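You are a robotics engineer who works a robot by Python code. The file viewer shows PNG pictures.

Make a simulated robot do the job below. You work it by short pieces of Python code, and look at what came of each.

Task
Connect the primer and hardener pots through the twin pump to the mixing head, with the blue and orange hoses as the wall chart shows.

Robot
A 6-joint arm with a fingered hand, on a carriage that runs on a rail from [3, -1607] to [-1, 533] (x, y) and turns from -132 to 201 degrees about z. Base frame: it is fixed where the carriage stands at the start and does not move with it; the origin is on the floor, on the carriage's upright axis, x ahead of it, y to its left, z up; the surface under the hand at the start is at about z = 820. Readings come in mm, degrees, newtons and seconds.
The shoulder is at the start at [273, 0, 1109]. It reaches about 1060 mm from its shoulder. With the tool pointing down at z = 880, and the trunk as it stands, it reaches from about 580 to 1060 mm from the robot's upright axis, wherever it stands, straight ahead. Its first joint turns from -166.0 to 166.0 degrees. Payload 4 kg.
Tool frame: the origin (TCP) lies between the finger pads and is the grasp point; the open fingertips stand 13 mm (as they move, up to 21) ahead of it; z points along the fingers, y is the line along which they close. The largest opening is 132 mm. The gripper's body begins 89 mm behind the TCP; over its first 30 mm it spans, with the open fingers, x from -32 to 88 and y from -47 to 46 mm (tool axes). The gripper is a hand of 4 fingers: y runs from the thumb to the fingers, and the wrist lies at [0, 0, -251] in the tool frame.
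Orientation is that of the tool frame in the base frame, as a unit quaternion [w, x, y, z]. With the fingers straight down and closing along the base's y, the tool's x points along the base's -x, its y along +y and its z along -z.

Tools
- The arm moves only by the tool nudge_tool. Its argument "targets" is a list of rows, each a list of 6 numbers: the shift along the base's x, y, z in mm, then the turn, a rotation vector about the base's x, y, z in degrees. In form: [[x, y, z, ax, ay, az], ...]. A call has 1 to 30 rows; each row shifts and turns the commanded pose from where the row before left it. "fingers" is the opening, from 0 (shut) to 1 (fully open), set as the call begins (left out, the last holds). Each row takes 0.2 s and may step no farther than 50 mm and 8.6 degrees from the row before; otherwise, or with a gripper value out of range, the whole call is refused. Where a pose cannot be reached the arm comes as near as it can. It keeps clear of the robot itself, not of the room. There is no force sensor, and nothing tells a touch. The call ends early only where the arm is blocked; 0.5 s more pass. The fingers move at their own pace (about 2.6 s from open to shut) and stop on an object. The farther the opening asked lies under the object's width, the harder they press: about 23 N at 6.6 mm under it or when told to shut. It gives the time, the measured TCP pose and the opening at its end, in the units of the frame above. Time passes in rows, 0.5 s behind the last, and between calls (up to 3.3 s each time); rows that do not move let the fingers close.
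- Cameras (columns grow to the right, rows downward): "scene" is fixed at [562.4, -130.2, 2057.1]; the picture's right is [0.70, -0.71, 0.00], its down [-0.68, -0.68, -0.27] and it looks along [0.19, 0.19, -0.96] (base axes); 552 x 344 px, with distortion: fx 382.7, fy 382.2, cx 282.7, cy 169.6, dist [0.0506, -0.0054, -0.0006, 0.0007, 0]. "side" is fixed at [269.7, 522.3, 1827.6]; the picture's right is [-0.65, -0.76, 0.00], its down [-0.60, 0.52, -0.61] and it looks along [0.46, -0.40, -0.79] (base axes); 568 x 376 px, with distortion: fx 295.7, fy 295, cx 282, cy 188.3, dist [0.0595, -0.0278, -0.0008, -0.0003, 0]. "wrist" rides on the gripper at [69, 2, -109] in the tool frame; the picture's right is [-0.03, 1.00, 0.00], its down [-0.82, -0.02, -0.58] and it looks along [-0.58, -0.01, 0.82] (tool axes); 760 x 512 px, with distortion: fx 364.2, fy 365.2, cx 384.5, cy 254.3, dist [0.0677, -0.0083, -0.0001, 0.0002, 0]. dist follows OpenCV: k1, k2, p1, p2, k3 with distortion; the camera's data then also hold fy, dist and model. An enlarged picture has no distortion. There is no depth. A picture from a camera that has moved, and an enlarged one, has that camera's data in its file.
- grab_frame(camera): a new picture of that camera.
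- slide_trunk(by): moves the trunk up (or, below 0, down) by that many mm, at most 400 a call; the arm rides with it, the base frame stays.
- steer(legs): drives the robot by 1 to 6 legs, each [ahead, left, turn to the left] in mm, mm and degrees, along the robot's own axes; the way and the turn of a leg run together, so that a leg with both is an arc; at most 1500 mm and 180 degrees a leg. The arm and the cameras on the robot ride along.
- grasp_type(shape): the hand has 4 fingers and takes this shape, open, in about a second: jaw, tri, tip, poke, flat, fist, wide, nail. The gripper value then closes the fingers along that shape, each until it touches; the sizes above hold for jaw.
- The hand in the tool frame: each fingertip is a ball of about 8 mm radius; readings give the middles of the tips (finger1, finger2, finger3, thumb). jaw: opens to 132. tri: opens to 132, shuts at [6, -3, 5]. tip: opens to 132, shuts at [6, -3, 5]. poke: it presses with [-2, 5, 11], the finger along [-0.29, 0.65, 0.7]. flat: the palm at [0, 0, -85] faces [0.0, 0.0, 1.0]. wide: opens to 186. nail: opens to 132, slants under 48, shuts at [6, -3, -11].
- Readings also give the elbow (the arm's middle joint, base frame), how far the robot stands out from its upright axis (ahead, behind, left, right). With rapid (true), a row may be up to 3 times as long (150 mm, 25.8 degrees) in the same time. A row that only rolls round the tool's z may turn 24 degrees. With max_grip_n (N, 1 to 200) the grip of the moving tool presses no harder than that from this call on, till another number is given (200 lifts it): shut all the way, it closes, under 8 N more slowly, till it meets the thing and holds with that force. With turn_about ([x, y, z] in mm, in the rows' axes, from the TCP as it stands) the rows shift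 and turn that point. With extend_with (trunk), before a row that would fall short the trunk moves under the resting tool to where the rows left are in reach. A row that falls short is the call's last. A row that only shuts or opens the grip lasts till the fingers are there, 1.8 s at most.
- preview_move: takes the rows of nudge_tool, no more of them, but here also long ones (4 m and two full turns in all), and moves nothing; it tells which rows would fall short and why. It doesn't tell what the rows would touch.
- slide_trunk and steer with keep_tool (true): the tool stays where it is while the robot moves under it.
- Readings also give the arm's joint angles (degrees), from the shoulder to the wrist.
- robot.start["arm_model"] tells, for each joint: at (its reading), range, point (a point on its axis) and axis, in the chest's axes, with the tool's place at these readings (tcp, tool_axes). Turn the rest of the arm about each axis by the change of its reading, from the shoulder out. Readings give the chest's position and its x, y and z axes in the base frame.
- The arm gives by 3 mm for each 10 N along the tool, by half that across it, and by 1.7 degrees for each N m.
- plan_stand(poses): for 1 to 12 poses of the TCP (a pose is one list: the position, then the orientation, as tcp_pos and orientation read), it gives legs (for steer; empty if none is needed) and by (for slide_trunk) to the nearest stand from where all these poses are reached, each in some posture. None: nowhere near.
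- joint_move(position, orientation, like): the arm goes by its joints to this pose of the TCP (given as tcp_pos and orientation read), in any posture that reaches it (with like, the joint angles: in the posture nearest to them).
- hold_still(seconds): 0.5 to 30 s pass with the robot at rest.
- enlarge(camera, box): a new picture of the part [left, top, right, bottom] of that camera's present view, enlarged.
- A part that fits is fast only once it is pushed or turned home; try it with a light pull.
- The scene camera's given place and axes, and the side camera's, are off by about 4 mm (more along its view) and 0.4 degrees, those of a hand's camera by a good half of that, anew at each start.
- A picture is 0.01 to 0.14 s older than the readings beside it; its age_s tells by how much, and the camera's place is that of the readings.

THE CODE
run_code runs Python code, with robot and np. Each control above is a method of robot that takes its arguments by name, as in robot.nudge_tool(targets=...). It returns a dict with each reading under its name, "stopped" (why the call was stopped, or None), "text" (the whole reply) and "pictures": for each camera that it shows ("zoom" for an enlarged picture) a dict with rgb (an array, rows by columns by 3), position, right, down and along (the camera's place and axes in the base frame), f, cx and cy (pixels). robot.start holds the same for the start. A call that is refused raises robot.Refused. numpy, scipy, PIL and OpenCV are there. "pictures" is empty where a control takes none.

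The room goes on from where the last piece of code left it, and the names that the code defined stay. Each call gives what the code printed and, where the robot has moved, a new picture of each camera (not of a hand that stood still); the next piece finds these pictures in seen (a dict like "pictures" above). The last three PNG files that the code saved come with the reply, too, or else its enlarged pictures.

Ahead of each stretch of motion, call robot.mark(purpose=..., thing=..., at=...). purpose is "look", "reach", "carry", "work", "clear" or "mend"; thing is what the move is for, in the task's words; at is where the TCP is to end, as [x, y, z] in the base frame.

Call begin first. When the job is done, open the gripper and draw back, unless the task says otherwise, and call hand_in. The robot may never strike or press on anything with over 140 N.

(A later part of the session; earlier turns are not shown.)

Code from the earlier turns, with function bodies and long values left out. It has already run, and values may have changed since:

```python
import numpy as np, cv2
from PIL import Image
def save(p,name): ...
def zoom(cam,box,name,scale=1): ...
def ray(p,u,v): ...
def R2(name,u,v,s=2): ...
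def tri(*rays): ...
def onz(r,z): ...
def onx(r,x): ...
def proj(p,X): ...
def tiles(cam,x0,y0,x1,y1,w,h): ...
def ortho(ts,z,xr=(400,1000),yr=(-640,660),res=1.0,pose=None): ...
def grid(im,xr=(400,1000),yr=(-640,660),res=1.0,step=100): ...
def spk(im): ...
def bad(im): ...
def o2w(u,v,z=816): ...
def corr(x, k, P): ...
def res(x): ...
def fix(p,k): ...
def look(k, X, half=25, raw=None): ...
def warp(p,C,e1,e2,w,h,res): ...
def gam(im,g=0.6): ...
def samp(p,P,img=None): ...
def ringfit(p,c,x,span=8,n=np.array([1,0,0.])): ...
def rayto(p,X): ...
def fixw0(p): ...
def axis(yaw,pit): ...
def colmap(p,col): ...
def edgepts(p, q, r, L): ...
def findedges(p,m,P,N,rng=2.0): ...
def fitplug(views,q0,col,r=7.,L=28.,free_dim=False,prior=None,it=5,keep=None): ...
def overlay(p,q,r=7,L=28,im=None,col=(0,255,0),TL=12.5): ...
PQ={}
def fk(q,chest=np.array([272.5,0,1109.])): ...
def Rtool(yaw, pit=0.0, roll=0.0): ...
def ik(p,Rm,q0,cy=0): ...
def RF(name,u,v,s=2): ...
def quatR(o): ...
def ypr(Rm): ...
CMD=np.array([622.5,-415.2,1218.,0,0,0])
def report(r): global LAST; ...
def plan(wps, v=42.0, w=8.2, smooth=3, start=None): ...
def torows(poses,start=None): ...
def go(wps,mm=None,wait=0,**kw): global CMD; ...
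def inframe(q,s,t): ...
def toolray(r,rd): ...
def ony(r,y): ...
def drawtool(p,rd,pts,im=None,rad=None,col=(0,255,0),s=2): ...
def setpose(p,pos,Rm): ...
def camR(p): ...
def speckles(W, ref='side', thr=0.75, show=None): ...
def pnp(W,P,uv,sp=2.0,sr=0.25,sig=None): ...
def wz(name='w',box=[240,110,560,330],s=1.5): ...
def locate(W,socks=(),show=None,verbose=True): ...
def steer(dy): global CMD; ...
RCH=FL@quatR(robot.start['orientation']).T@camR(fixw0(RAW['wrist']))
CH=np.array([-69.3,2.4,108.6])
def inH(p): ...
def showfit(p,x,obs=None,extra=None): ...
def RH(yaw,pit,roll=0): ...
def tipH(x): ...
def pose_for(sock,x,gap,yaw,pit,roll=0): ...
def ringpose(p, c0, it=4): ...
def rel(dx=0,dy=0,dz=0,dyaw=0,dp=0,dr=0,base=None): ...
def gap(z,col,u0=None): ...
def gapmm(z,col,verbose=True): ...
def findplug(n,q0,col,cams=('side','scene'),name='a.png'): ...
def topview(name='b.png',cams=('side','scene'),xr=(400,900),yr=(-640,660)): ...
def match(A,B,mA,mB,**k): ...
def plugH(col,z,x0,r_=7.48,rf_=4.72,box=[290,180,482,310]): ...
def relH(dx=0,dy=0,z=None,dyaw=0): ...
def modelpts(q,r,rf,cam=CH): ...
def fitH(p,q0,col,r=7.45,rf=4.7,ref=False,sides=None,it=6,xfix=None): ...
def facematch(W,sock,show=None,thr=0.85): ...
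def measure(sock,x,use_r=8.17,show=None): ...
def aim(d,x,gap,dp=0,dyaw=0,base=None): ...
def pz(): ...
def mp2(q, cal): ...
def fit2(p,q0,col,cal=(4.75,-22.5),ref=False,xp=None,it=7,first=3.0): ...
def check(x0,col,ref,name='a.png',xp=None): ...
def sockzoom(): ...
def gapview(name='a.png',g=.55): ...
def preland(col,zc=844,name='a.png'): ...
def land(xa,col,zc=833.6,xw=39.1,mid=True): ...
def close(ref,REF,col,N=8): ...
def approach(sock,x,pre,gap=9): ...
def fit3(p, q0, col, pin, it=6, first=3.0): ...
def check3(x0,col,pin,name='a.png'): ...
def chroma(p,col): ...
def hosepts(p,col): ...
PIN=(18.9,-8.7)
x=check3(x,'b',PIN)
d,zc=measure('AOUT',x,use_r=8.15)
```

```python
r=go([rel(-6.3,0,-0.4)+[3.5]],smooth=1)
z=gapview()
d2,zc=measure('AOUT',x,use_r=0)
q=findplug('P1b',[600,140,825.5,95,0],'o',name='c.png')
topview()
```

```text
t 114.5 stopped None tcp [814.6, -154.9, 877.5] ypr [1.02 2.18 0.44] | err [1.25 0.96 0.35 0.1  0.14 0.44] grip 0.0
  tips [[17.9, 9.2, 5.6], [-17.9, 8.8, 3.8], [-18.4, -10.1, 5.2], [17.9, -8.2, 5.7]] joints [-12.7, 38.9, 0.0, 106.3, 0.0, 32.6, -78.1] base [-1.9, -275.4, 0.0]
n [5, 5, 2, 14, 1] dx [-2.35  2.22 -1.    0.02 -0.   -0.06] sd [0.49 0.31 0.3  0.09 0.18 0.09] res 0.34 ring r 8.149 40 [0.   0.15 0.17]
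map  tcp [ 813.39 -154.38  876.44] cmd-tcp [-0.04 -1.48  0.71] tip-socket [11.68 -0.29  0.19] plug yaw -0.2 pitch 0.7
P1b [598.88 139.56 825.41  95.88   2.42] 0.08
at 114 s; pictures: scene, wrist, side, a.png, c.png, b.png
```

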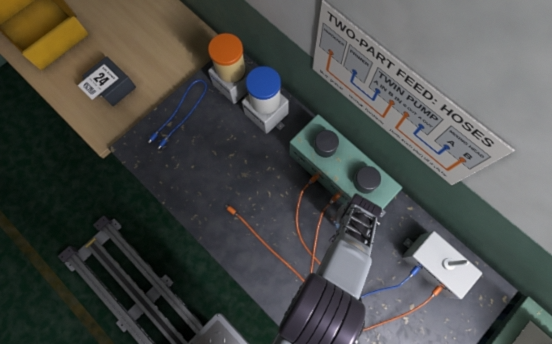

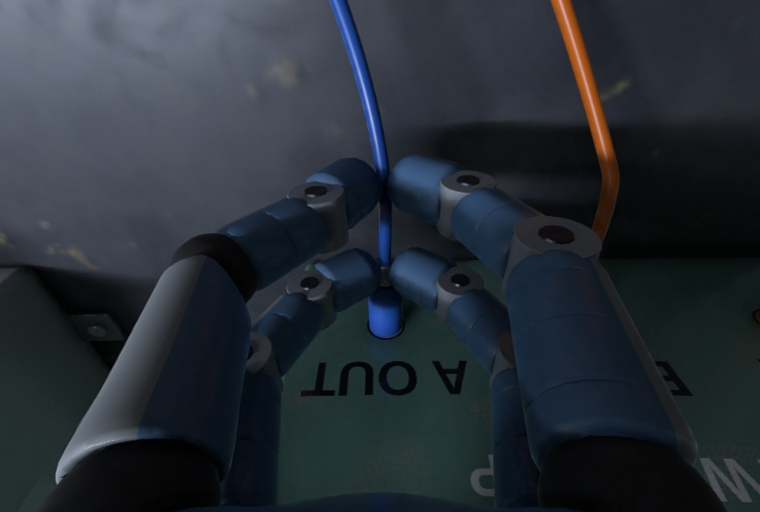

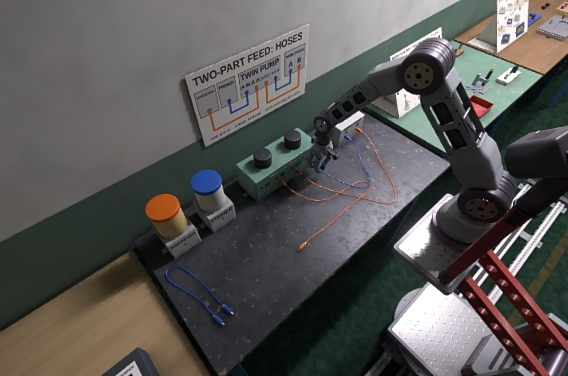

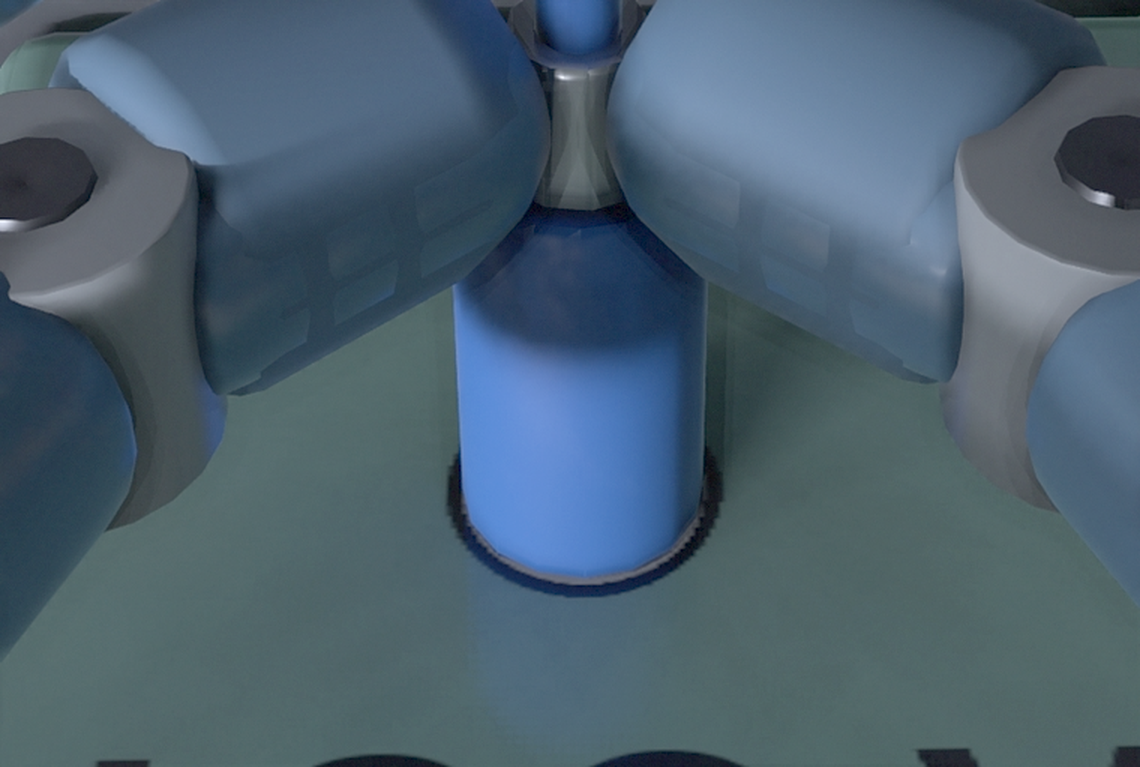

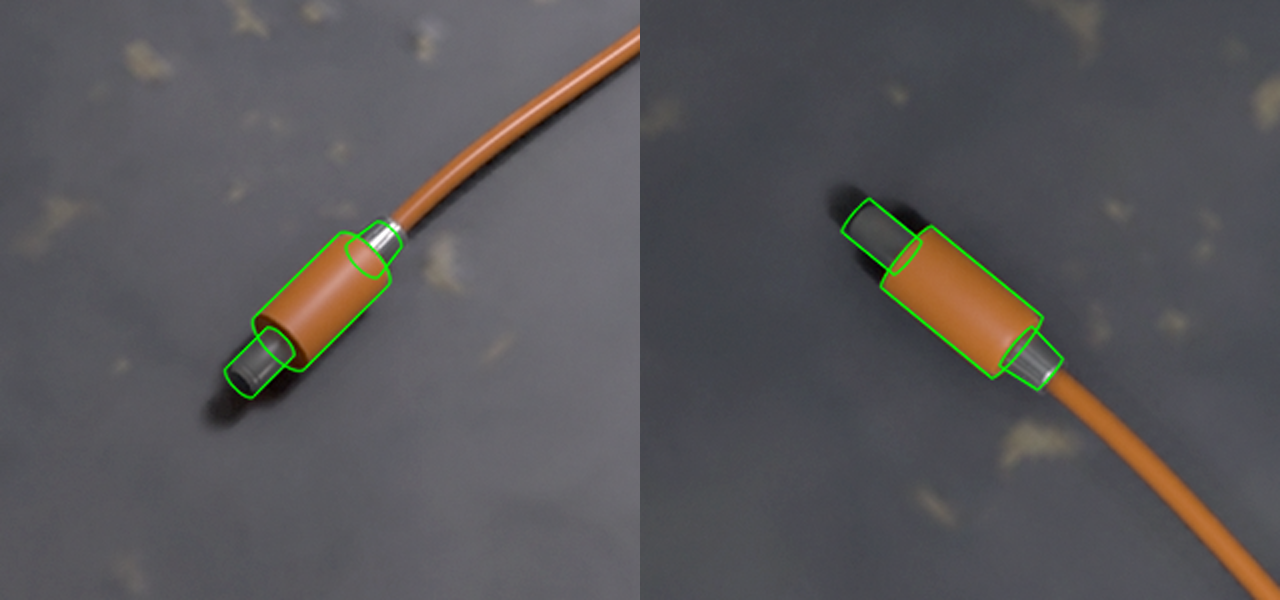

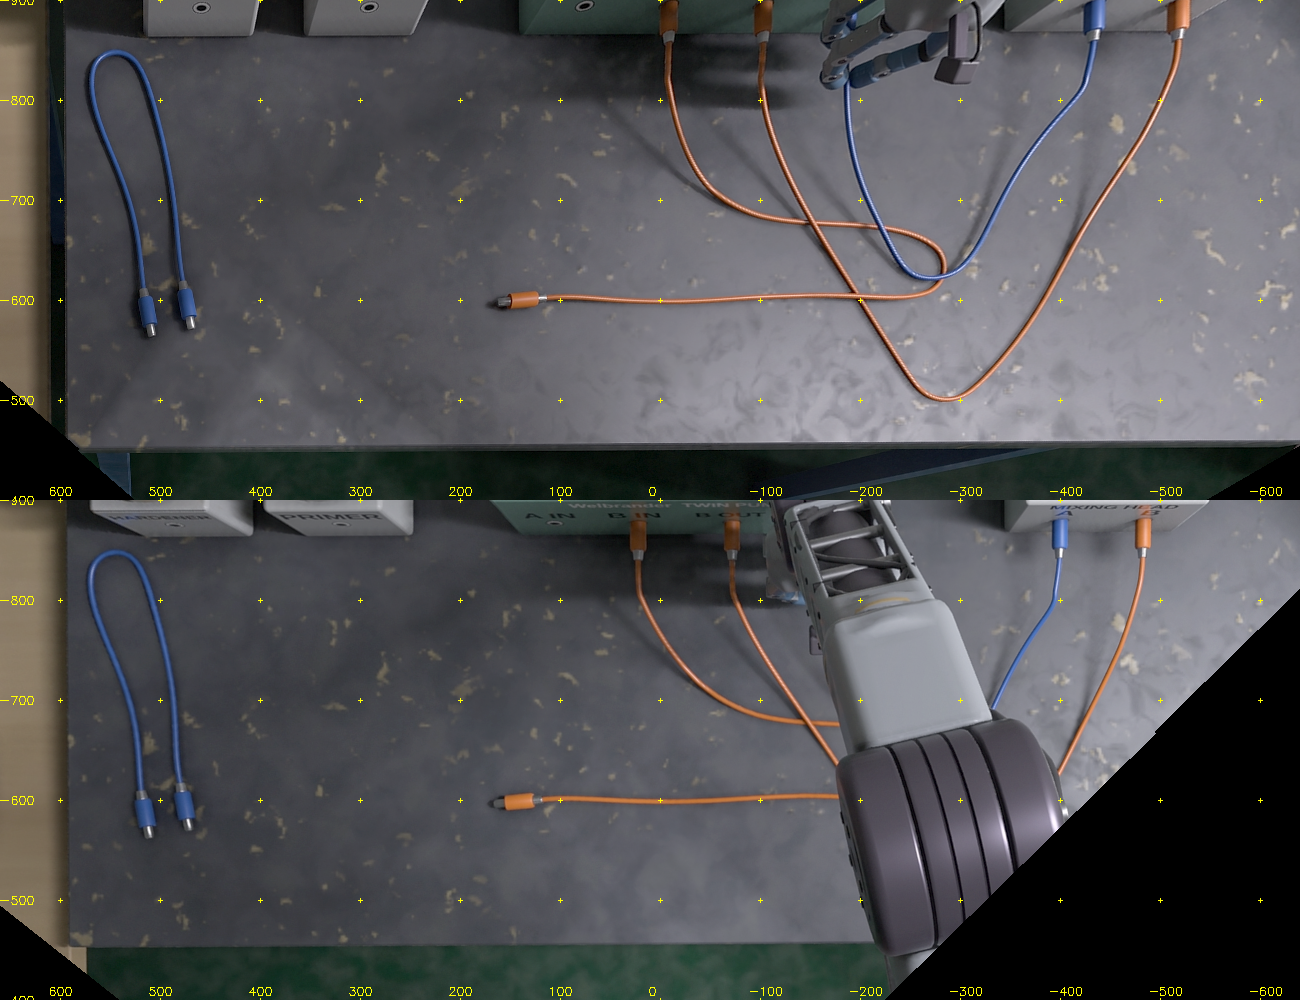

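```python
DY=262.
q=PQ['P1b'].copy(); yw=q[3]-2.5
OFF=np.array([0.,-1.0,1.0]); p1=inframe(q,-21.1,0)-18*axis(yw,0)+OFF; print(p1)
wps=[rel(-6,0,32,0,-2)+[18],[p1[0],p1[1]-DY,880,yw,0,0]]
P=plan(wps); print(len(P)); print(robot.preview_move(targets=torows(P))['text'])
# the same poses as seen from the present carriage place
for nm,pp in dict(P1b=[p1[0],p1[1],834,yw,0,0],H=[816,462,878,0,3,0],Hov=[770,520,900,20,3,0],P=[816,302,878,0,3,0],AIN=[818,96,878,0,3,0],B1b=[632,481,834,-169,0,0],B1a=[625,520,834,-169,0,0]).items():
    v=np.array(pp[:2])-[273.7,-279.4+DY]; az=np.degrees(np.arctan2(v[1],v[0])); print(nm,'radius %.0f az %.0f J6 %.0f'%(np.hypot(*v),az,-90+az-pp[3]))
t=[816,462-DY,878,0,3,0]; print(robot.preview_move(targets=torows(np.array([t])))['text'])
```

```text
[602.1   99.6  826.41]
16
every row is in reach
fingertips at the last pose, as now bent (base frame): [[594.0, -180.0, 874.0], [592.0, -144.0, 877.0], [610.0, -143.0, 875.0], [611.0, -179.0, 874.0]]
P1b radius 349 az 20 J6 -164
H radius 724 az 41 J6 -49
Hov radius 732 az 47 J6 -63
P radius 629 az 30 J6 -60
AIN radius 556 az 12 J6 -78
B1b radius 614 az 54 J6 133
B1a radius 642 az 57 J6 136
every row is in reach
fingertips at the last pose, as now bent (base frame): [[798.0, 209.0, 871.0], [834.0, 209.0, 875.0], [834.0, 191.0, 874.0], [798.0, 192.0, 871.0]]
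at 114 s; pictures: scene, wrist, side
```

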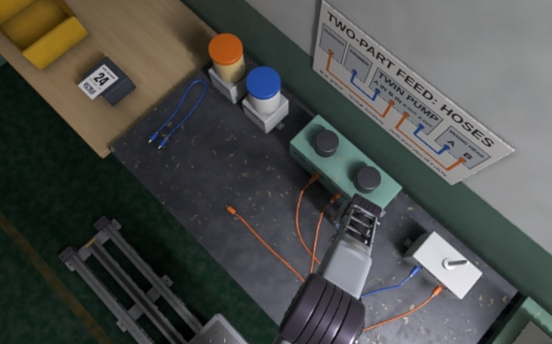

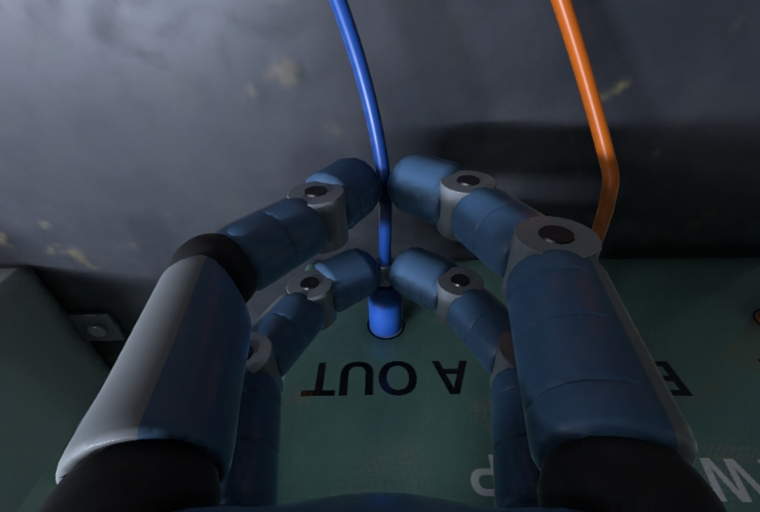

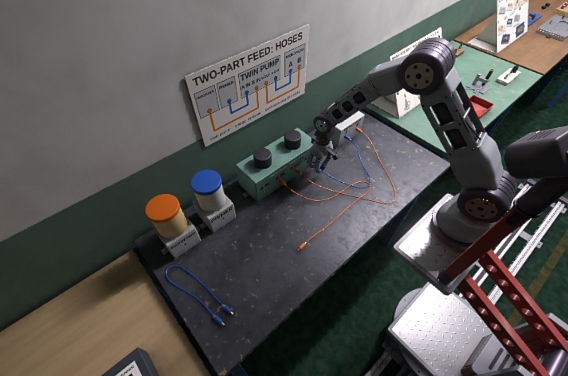

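```python
robot.mark(purpose='clear',thing='blue hose plug in pump A OUT',at=[807,-156,909])
r=go([],mm=15,wait=2)
robot.mark(purpose='reach',thing='orange hose plug (for the hardener pot)',at=[602,100,834])
r=go([rel(-6,0,32,0,-2)+[18],[720,-160,905,45,0,0],[p1[0],p1[1]-DY,868,yw,0,0]])
r=steer(DY)
print(CMD)
W=robot.grab_frame(camera='wrist')['pictures']['wrist']; Wc=locate(W); o=CMD[:3]-(Wc['position']-camR(Wc)@RCH.T@CH); print(o)
Rw=camR(Wc)@RCH.T; print('yaw of hand in map',np.degrees(np.arctan2(Rw[1,0],Rw[0,0])))
```

```text
t 115.6 stopped None tcp [813.7, -155.6, 877.5] ypr [1.03 1.95 0.33] | err [ 0.35  0.26  0.35  0.1  -0.09  0.33] grip 16.5
  tips [[18.1, 16.1, 5.0], [-18.2, 16.5, 5.1], [-17.9, -15.9, 4.7], [19.1, -15.9, 5.4]] joints [-12.8, 38.9, 0.0, 106.3, 0.0, 32.7, -78.1] base [-1.9, -275.4, 0.0]
t 119.2 stopped None tcp [602.3, -160.7, 868.1] ypr [93.73  0.08  0.08] | err [0.2  1.7  0.1  0.35 0.08 0.08] grip 16.5
  tips [[18.1, 16.1, 5.0], [-18.2, 16.5, 5.1], [-17.9, -15.9, 4.7], [19.1, -15.9, 5.4]] joints [-19.6, 25.6, 0.0, 140.2, 0.4, 14.2, -164.3] base [-1.9, -275.4, 0.0]
t 121.2 stopped None tcp [603.1, 99.9, 868.9] ypr [93.56  0.17  0.16] | err [1.1  1.7  1.6  0.19 0.17 0.16] grip 16.5
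  tips [[18.1, 16.1, 5.0], [-18.2, 16.5, 5.1], [-17.9, -15.9, 4.7], [19.1, -15.9, 5.4]] joints [-19.5, 25.6, 0.0, 140.2, 0.4, 14.3, -164.3] base [1.7, -19.1, 0.3]
chest [ 273.8 -279.3 1110.2] [ 273.7  -18.7 1109.5] [[1.0, 0.0036, 0.0], [-0.0036, 1.0, 0.0], [0.0, 0.0, 1.0]]
[602.    98.2  867.3   93.38   0.     0.  ]
n [18, 19, 0] dx [ 0.02 -2.16 -0.53  0.06  0.1   0.14] sd [0.21 0.12 0.18 0.04 0.03 0.03] res 0.65 cam [605.92  29.04 975.87] in tool [  70.59    1.88 -107.17]
[-1.38 -0.62 -0.28]
yaw of hand in map 93.68376140529203
at 121 s; pictures: scene, wrist, side
```

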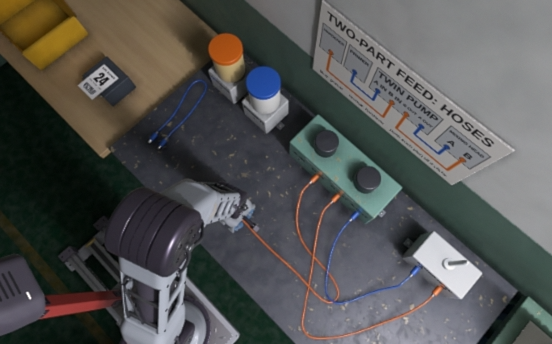

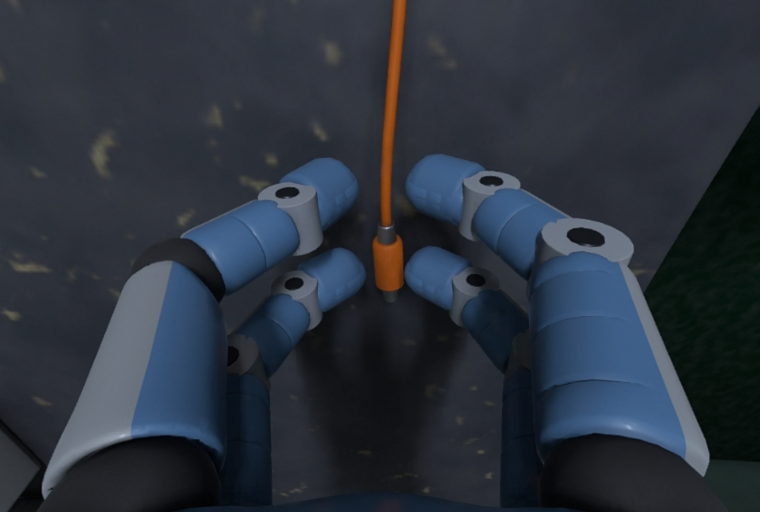

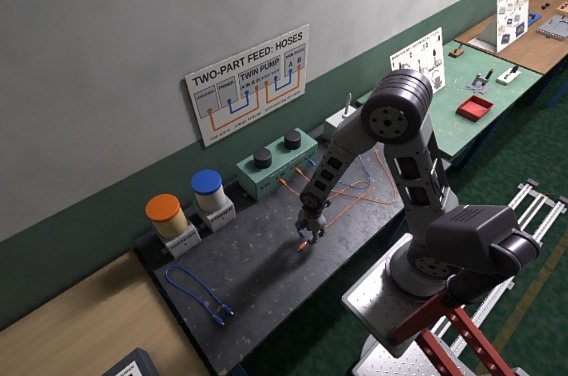

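```python
OFF=o.copy()
p=robot.enlarge(camera='wrist',box=[290,195,482,325])['pictures']['zoom']
xa,e,ob=fit2(p,[40,1.5,826.3-(CMD[2]-o[2]),2,0],'o',ref=True,first=3.5); print(xa,e)
Image.fromarray(np.hstack([gam(p['rgb'],.6)[:,230:530],showfit(p,xa,ob)])).resize((1200,1022),Image.LANCZOS).save('a.png')
f=xa[:3]-21.1*axis(xa[3],0); print('front pinch point now at',f)
```

```text
[ 40.32   1.73 -41.28   1.44  -0.     7.42   5.07 -21.76] [0.0, -0.1, 0.1, -0.6]
front pinch point now at [ 19.23   1.2  -41.28]
at 121 s; pictures: a.png
```

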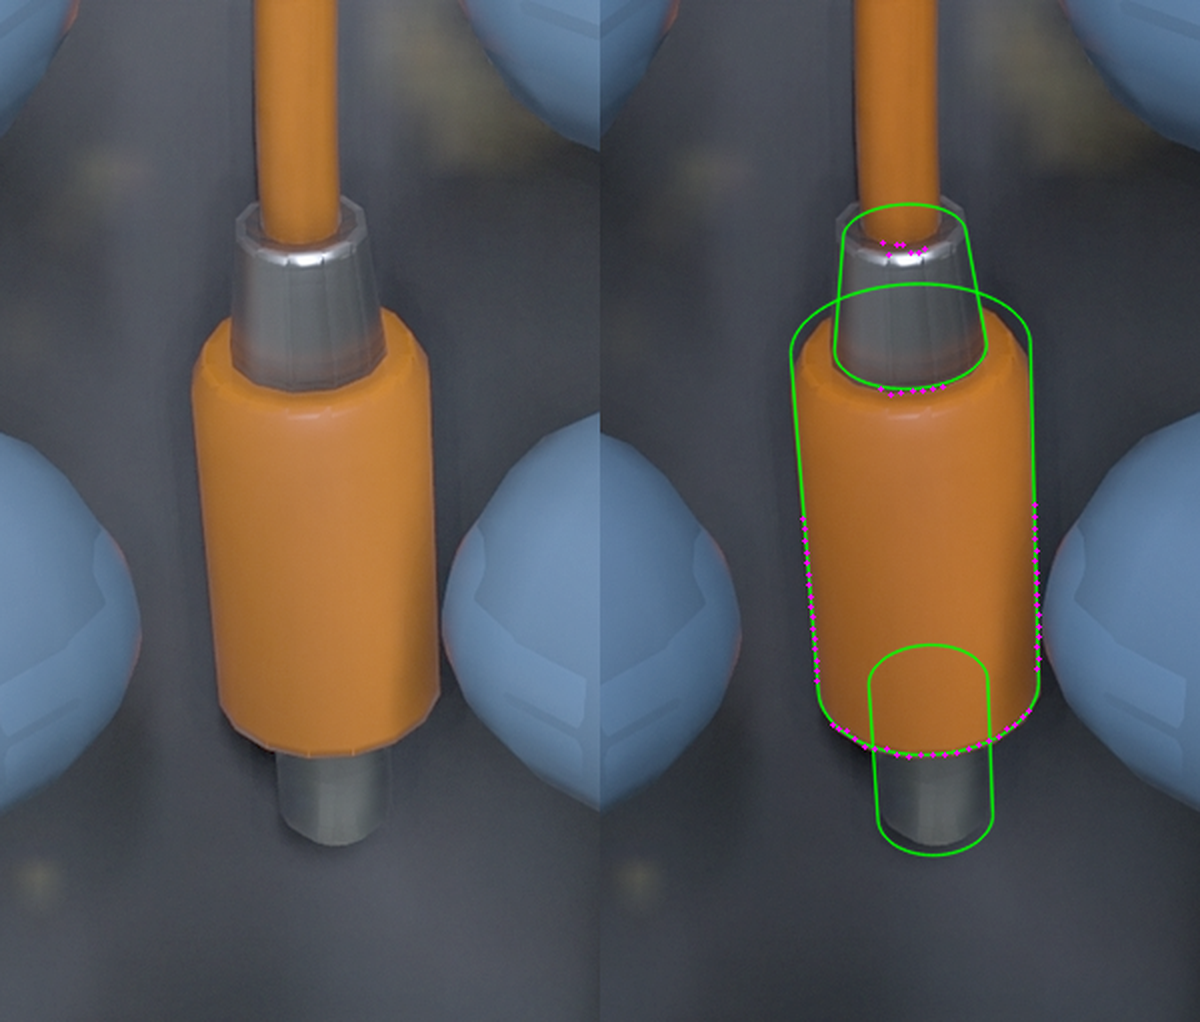

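```python
zc=832.3+OFF[2]
r=go([relH(1.7,1.4,zc+10)+[14],relH(1.7,1.4,zc)+[5]],smooth=2)
REF=pz(); xr,e_,ob_=fit2(REF,[39.3,0.3,-7.8,1.4,0],'o',ref=True); print(xr,e_)
Image.fromarray(np.hstack([gam(REF['rgb'],.6)[:,230:530],showfit(REF,xr,ob_)])).resize((1200,1022),Image.LANCZOS).save('a.png')
W=robot.grab_frame(camera='wrist')['pictures']['wrist']; Wc=locate(W); print(Wc['position']-camR(Wc)@RCH.T@CH, CMD)
```

```text
t 122.5 stopped None tcp [600.7, 101.8, 834.0] ypr [93.56  0.25  0.07] | err [0.19 1.99 1.98 0.19 0.25 0.07] grip 16.7
  tips [[18.1, 16.1, 5.0], [-18.2, 16.5, 5.1], [-18.0, -14.6, 5.2], [19.1, -15.9, 5.4]] joints [-19.8, 31.2, 0.0, 140.2, 0.8, 8.6, -164.4] base [2.9, -17.4, 0.3]
[ 38.7    0.6   -7.8    1.88   0.     7.46   4.93 -22.47] [0.0, -0.1, 0.1, -0.0]
n [8, 7, 0] dx [-1.22 -0.82 -1.26 -0.15  0.04 -0.01] sd [0.65 0.4  0.52 0.16 0.11 0.12] res 0.51 cam [603.88  31.88 941.84] in tool [  69.52    1.31 -108.13]
[601.68 101.55 833.47] [600.51  99.81 832.02  93.38   0.     0.  ]
at 122 s; pictures: scene, wrist, side, a.png
```

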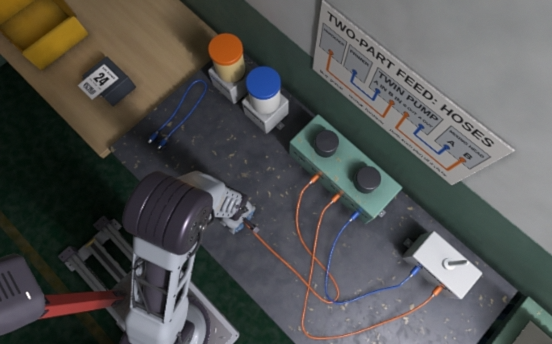

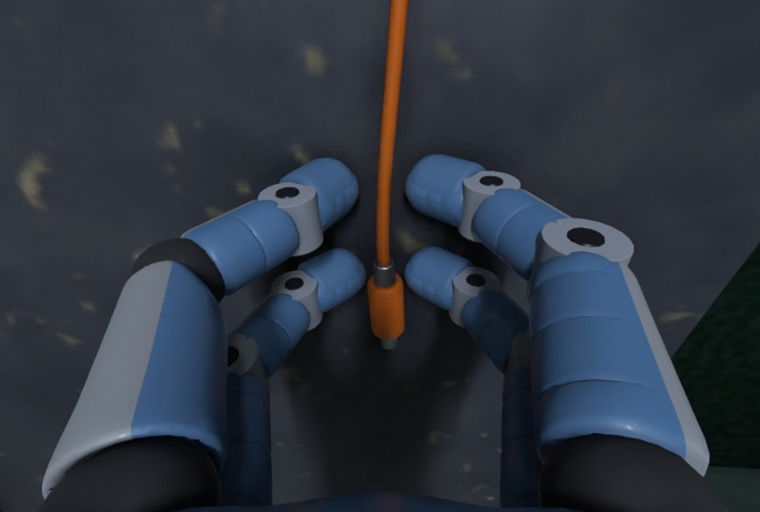

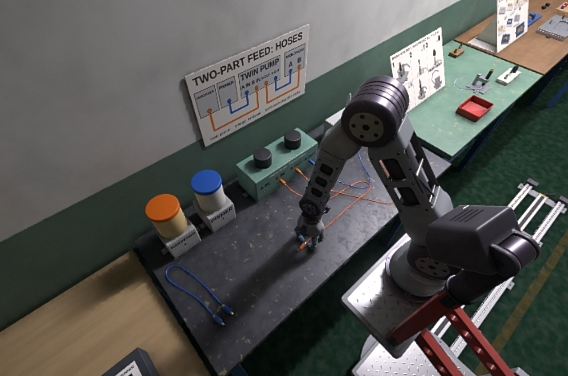

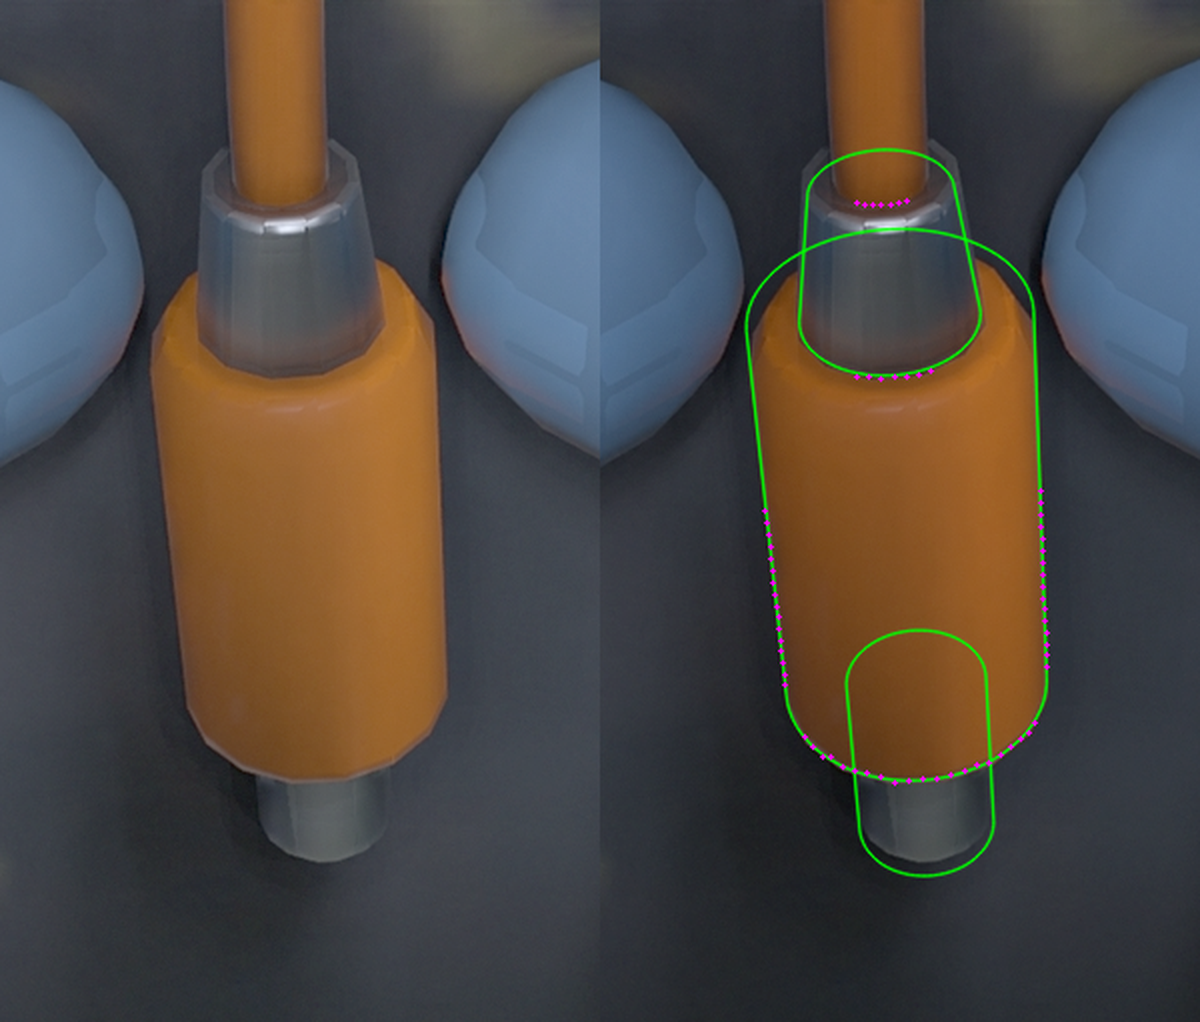

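```python
x=close(xr,REF,'o')
```

```text
t 124.1 stopped None tcp [600.7, 101.3, 834.6] ypr [93.56  0.08  0.08] | err [0.19 1.49 2.58 0.19 0.08 0.08] grip 0.2
  tips [[18.6, 9.3, 5.6], [-18.7, 10.0, 5.0], [-17.9, -10.4, 4.3], [18.0, -7.8, 6.0]] joints [-19.9, 31.0, 0.0, 140.2, 0.1, 8.9, -163.6] base [2.9, -17.4, 0.3]
closed [38.7   0.43 -8.13 -0.01  1.12  7.43] [-0.0, 0.0, 0.4, -0.2]
at 124 s; pictures: scene, wrist, side, a.png
```

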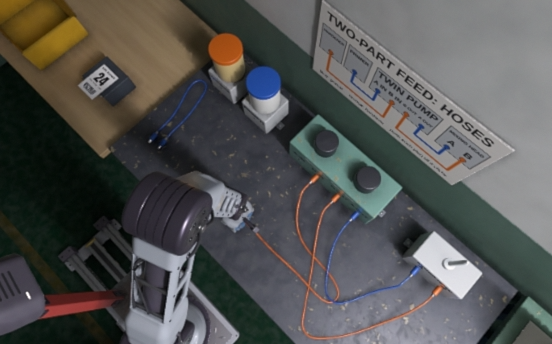

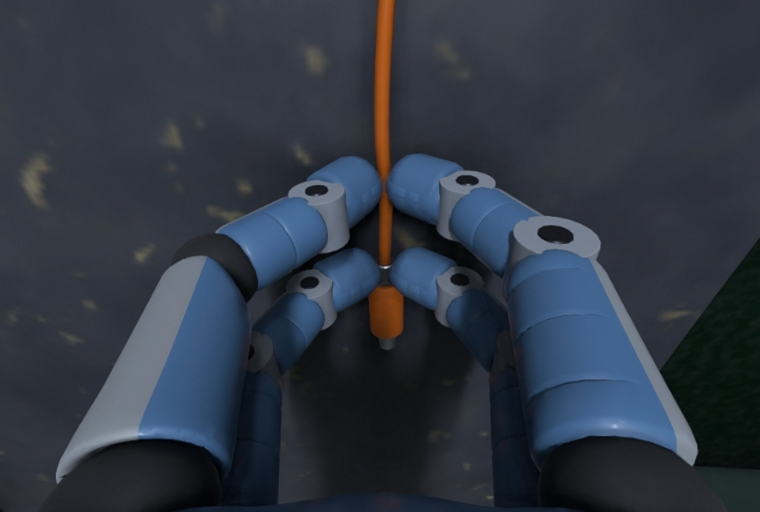

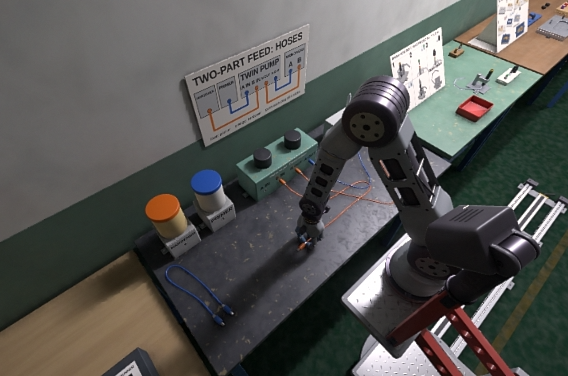

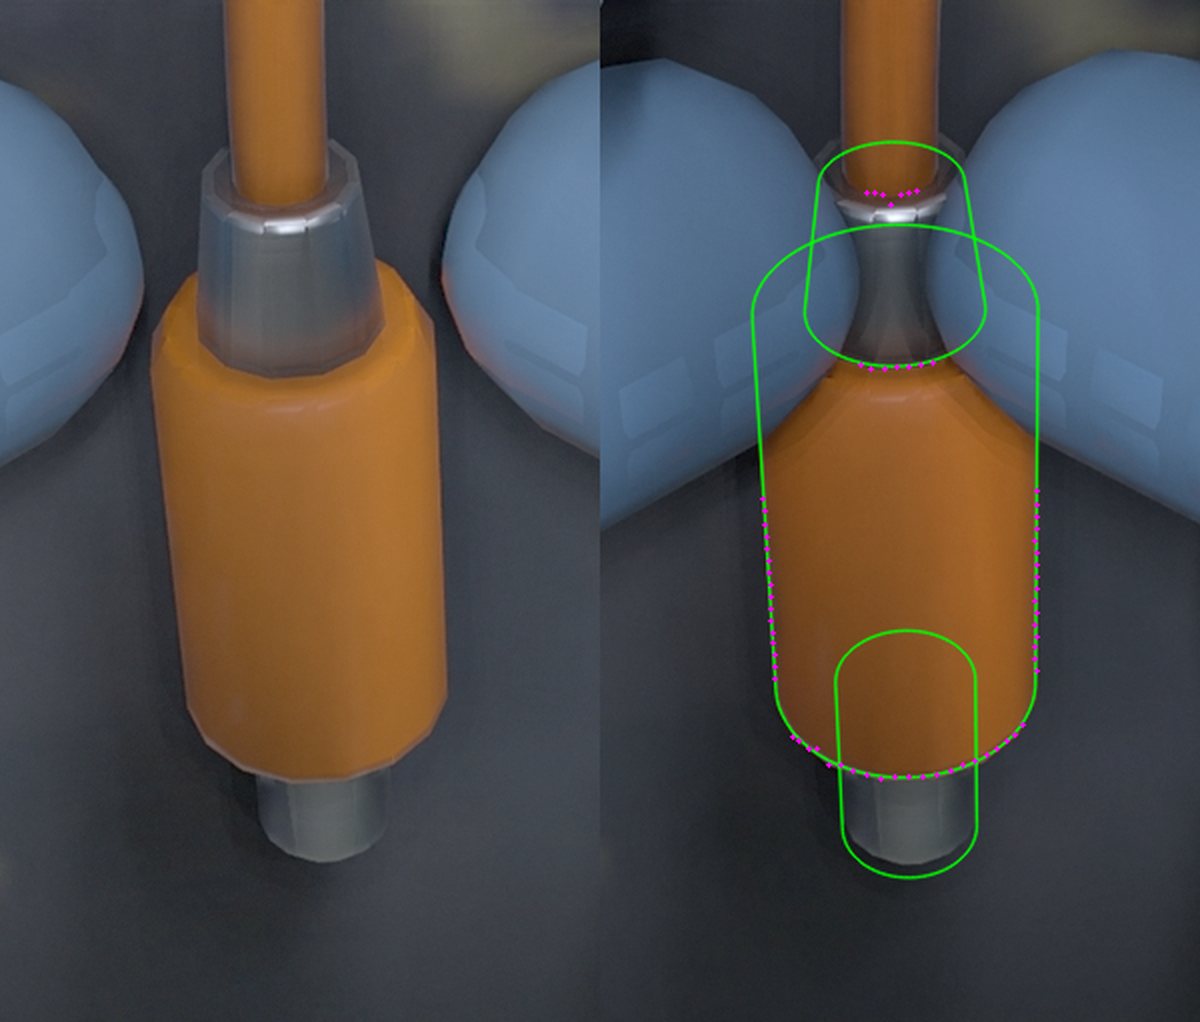

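```python
PIN=(18.45,-8.8)
robot.mark(purpose='carry',thing='orange hose plug to the hardener pot',at=[816,462,877])
r=go([relH(0,0,844)+[7],[603,135,880,92,0,0,28],[645,370,888,80,0,0,36]])
x=check3([38.8,0,-10,0,-2],'o',PIN)
topview()
```

```text
t 127.8 stopped None tcp [645.8, 370.1, 890.9] ypr [80.18  0.32  0.03] | err [0.8  0.1  2.9  0.18 0.32 0.03] grip 0.2
  tips [[18.6, 9.3, 5.6], [-18.7, 10.0, 5.0], [-17.9, -10.4, 4.3], [18.0, -7.8, 6.0]] joints [-46.0, 36.8, 0.0, 107.7, 0.3, 35.2, -124.2] base [2.9, -17.4, 0.3]
plug in hand [ 38.81   0.38 -10.11  -0.19  -3.69   7.45] 0.23 tip [ 64.15   0.29 -11.75]
at 128 s; pictures: scene, wrist, side, a.png, b.png
```

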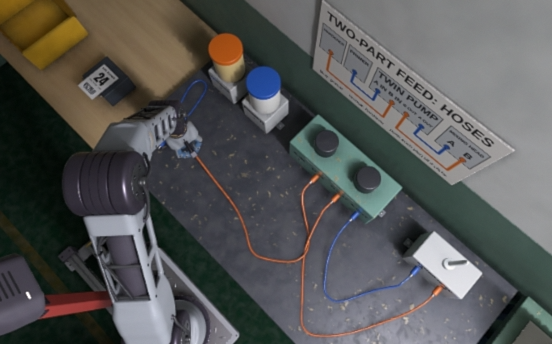

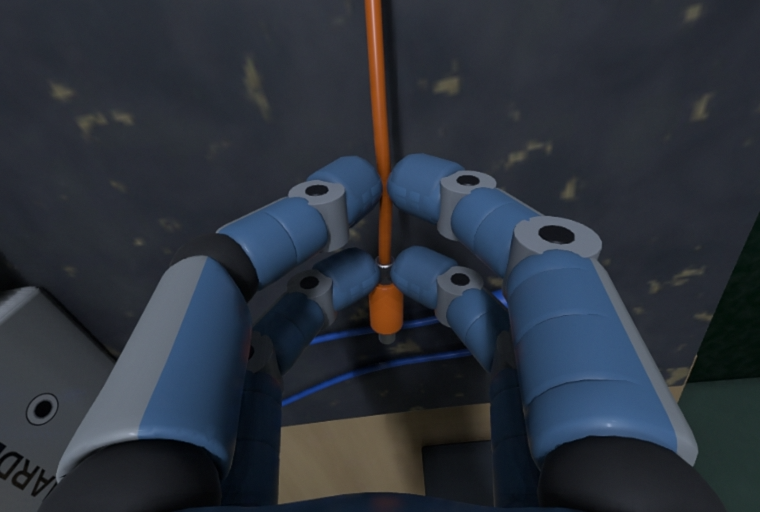

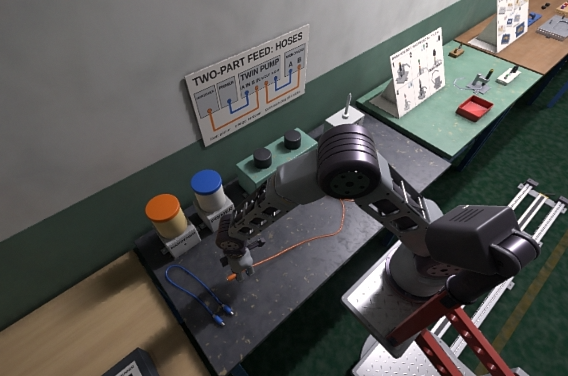

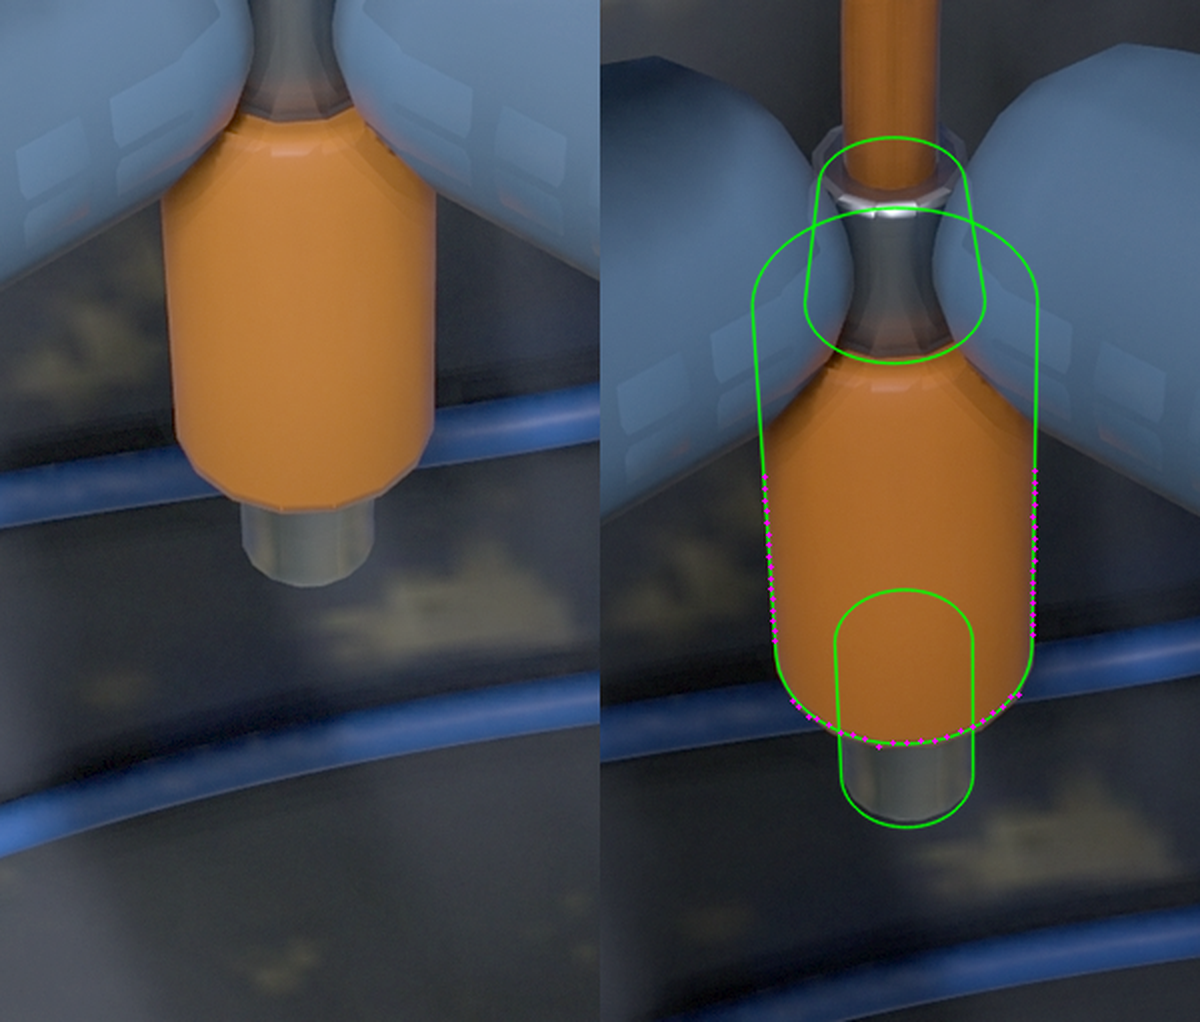

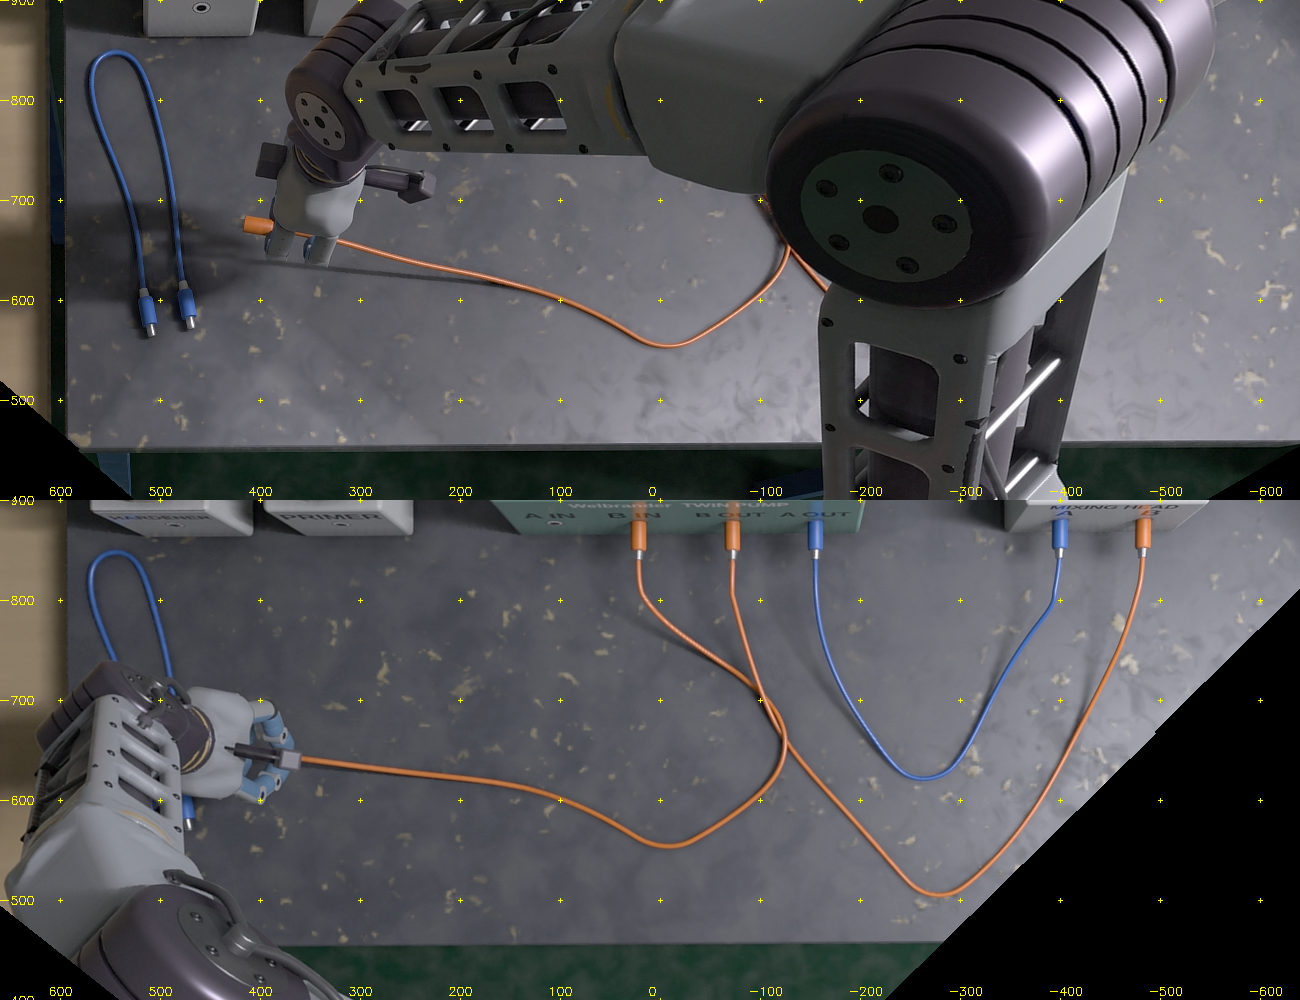

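```python
W=robot.grab_frame(camera='wrist')['pictures']['wrist']; Wc=locate(W); o=CMD[:3]-(Wc['position']-camR(Wc)@RCH.T@CH); print(o)
Rw=camR(Wc)@RCH.T; print('yaw of hand in map',np.degrees(np.arctan2(Rw[1,0],Rw[0,0])),CMD)
OFF=np.array([o[0]+0.5,o[1]-1,o[2]+0.3])
r=approach('H',x,[[690,510,893,68,1,0,34],[732,505,888,35,3,0]],gap=10)
x=check3(x,'o',PIN)
d,zc=measure('H',x,use_r=8.18)
topview()
```

```text
n [17, 17, 0] dx [-1.5  -1.28 -1.04  0.02  0.06  0.02] sd [0.24 0.17 0.15 0.05 0.04 0.03] res 0.62 cam [630.3  302.02 997.76] in tool [  69.12    3.72 -107.25]
[ 0.37 -0.9  -1.81]
yaw of hand in map 80.20666748437668 [645. 370. 888.  80.   0.   0.]
[789.5  459.05 874.2    0.49   4.19   0.  ]
t 131.6 stopped None tcp [790.0, 458.8, 875.0] ypr [ 0.92  4.13 -0.03] | err [ 0.5  -0.25  0.8   0.43 -0.06 -0.03] grip 0.2
  tips [[18.6, 9.3, 5.6], [-18.7, 10.0, 5.0], [-17.9, -10.4, 4.3], [18.0, -7.8, 6.0]] joints [-43.5, 54.3, 0.0, 73.3, -3.6, 49.3, -45.0] base [2.9, -17.4, 0.3]
plug in hand [ 38.81   0.38 -10.12  -0.12  -3.71   7.42] 0.17 tip [ 64.15   0.32 -11.77]
n [6, 7, 0, 24, 1] dx [-3.84  1.57 -1.64 -0.14 -0.05  0.1 ] sd [0.43 0.37 0.38 0.08 0.17 0.1 ] res 0.19 ring r 8.267 63 [-0.    0.07  0.08]
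map  tcp [787.58 461.6  874.72] cmd-tcp [ 1.92 -2.55 -0.52] tip-socket [-11.05   1.12  -1.  ] plug yaw 0.5 pitch 0.6
ring tcp [789.19 461.59 873.57] cmd-tcp [ 0.31 -2.54  0.63] tip-socket [-9.43  1.11 -2.15] plug yaw 0.5 pitch 0.6
at 132 s; pictures: scene, wrist, side, a.png, b.png
```

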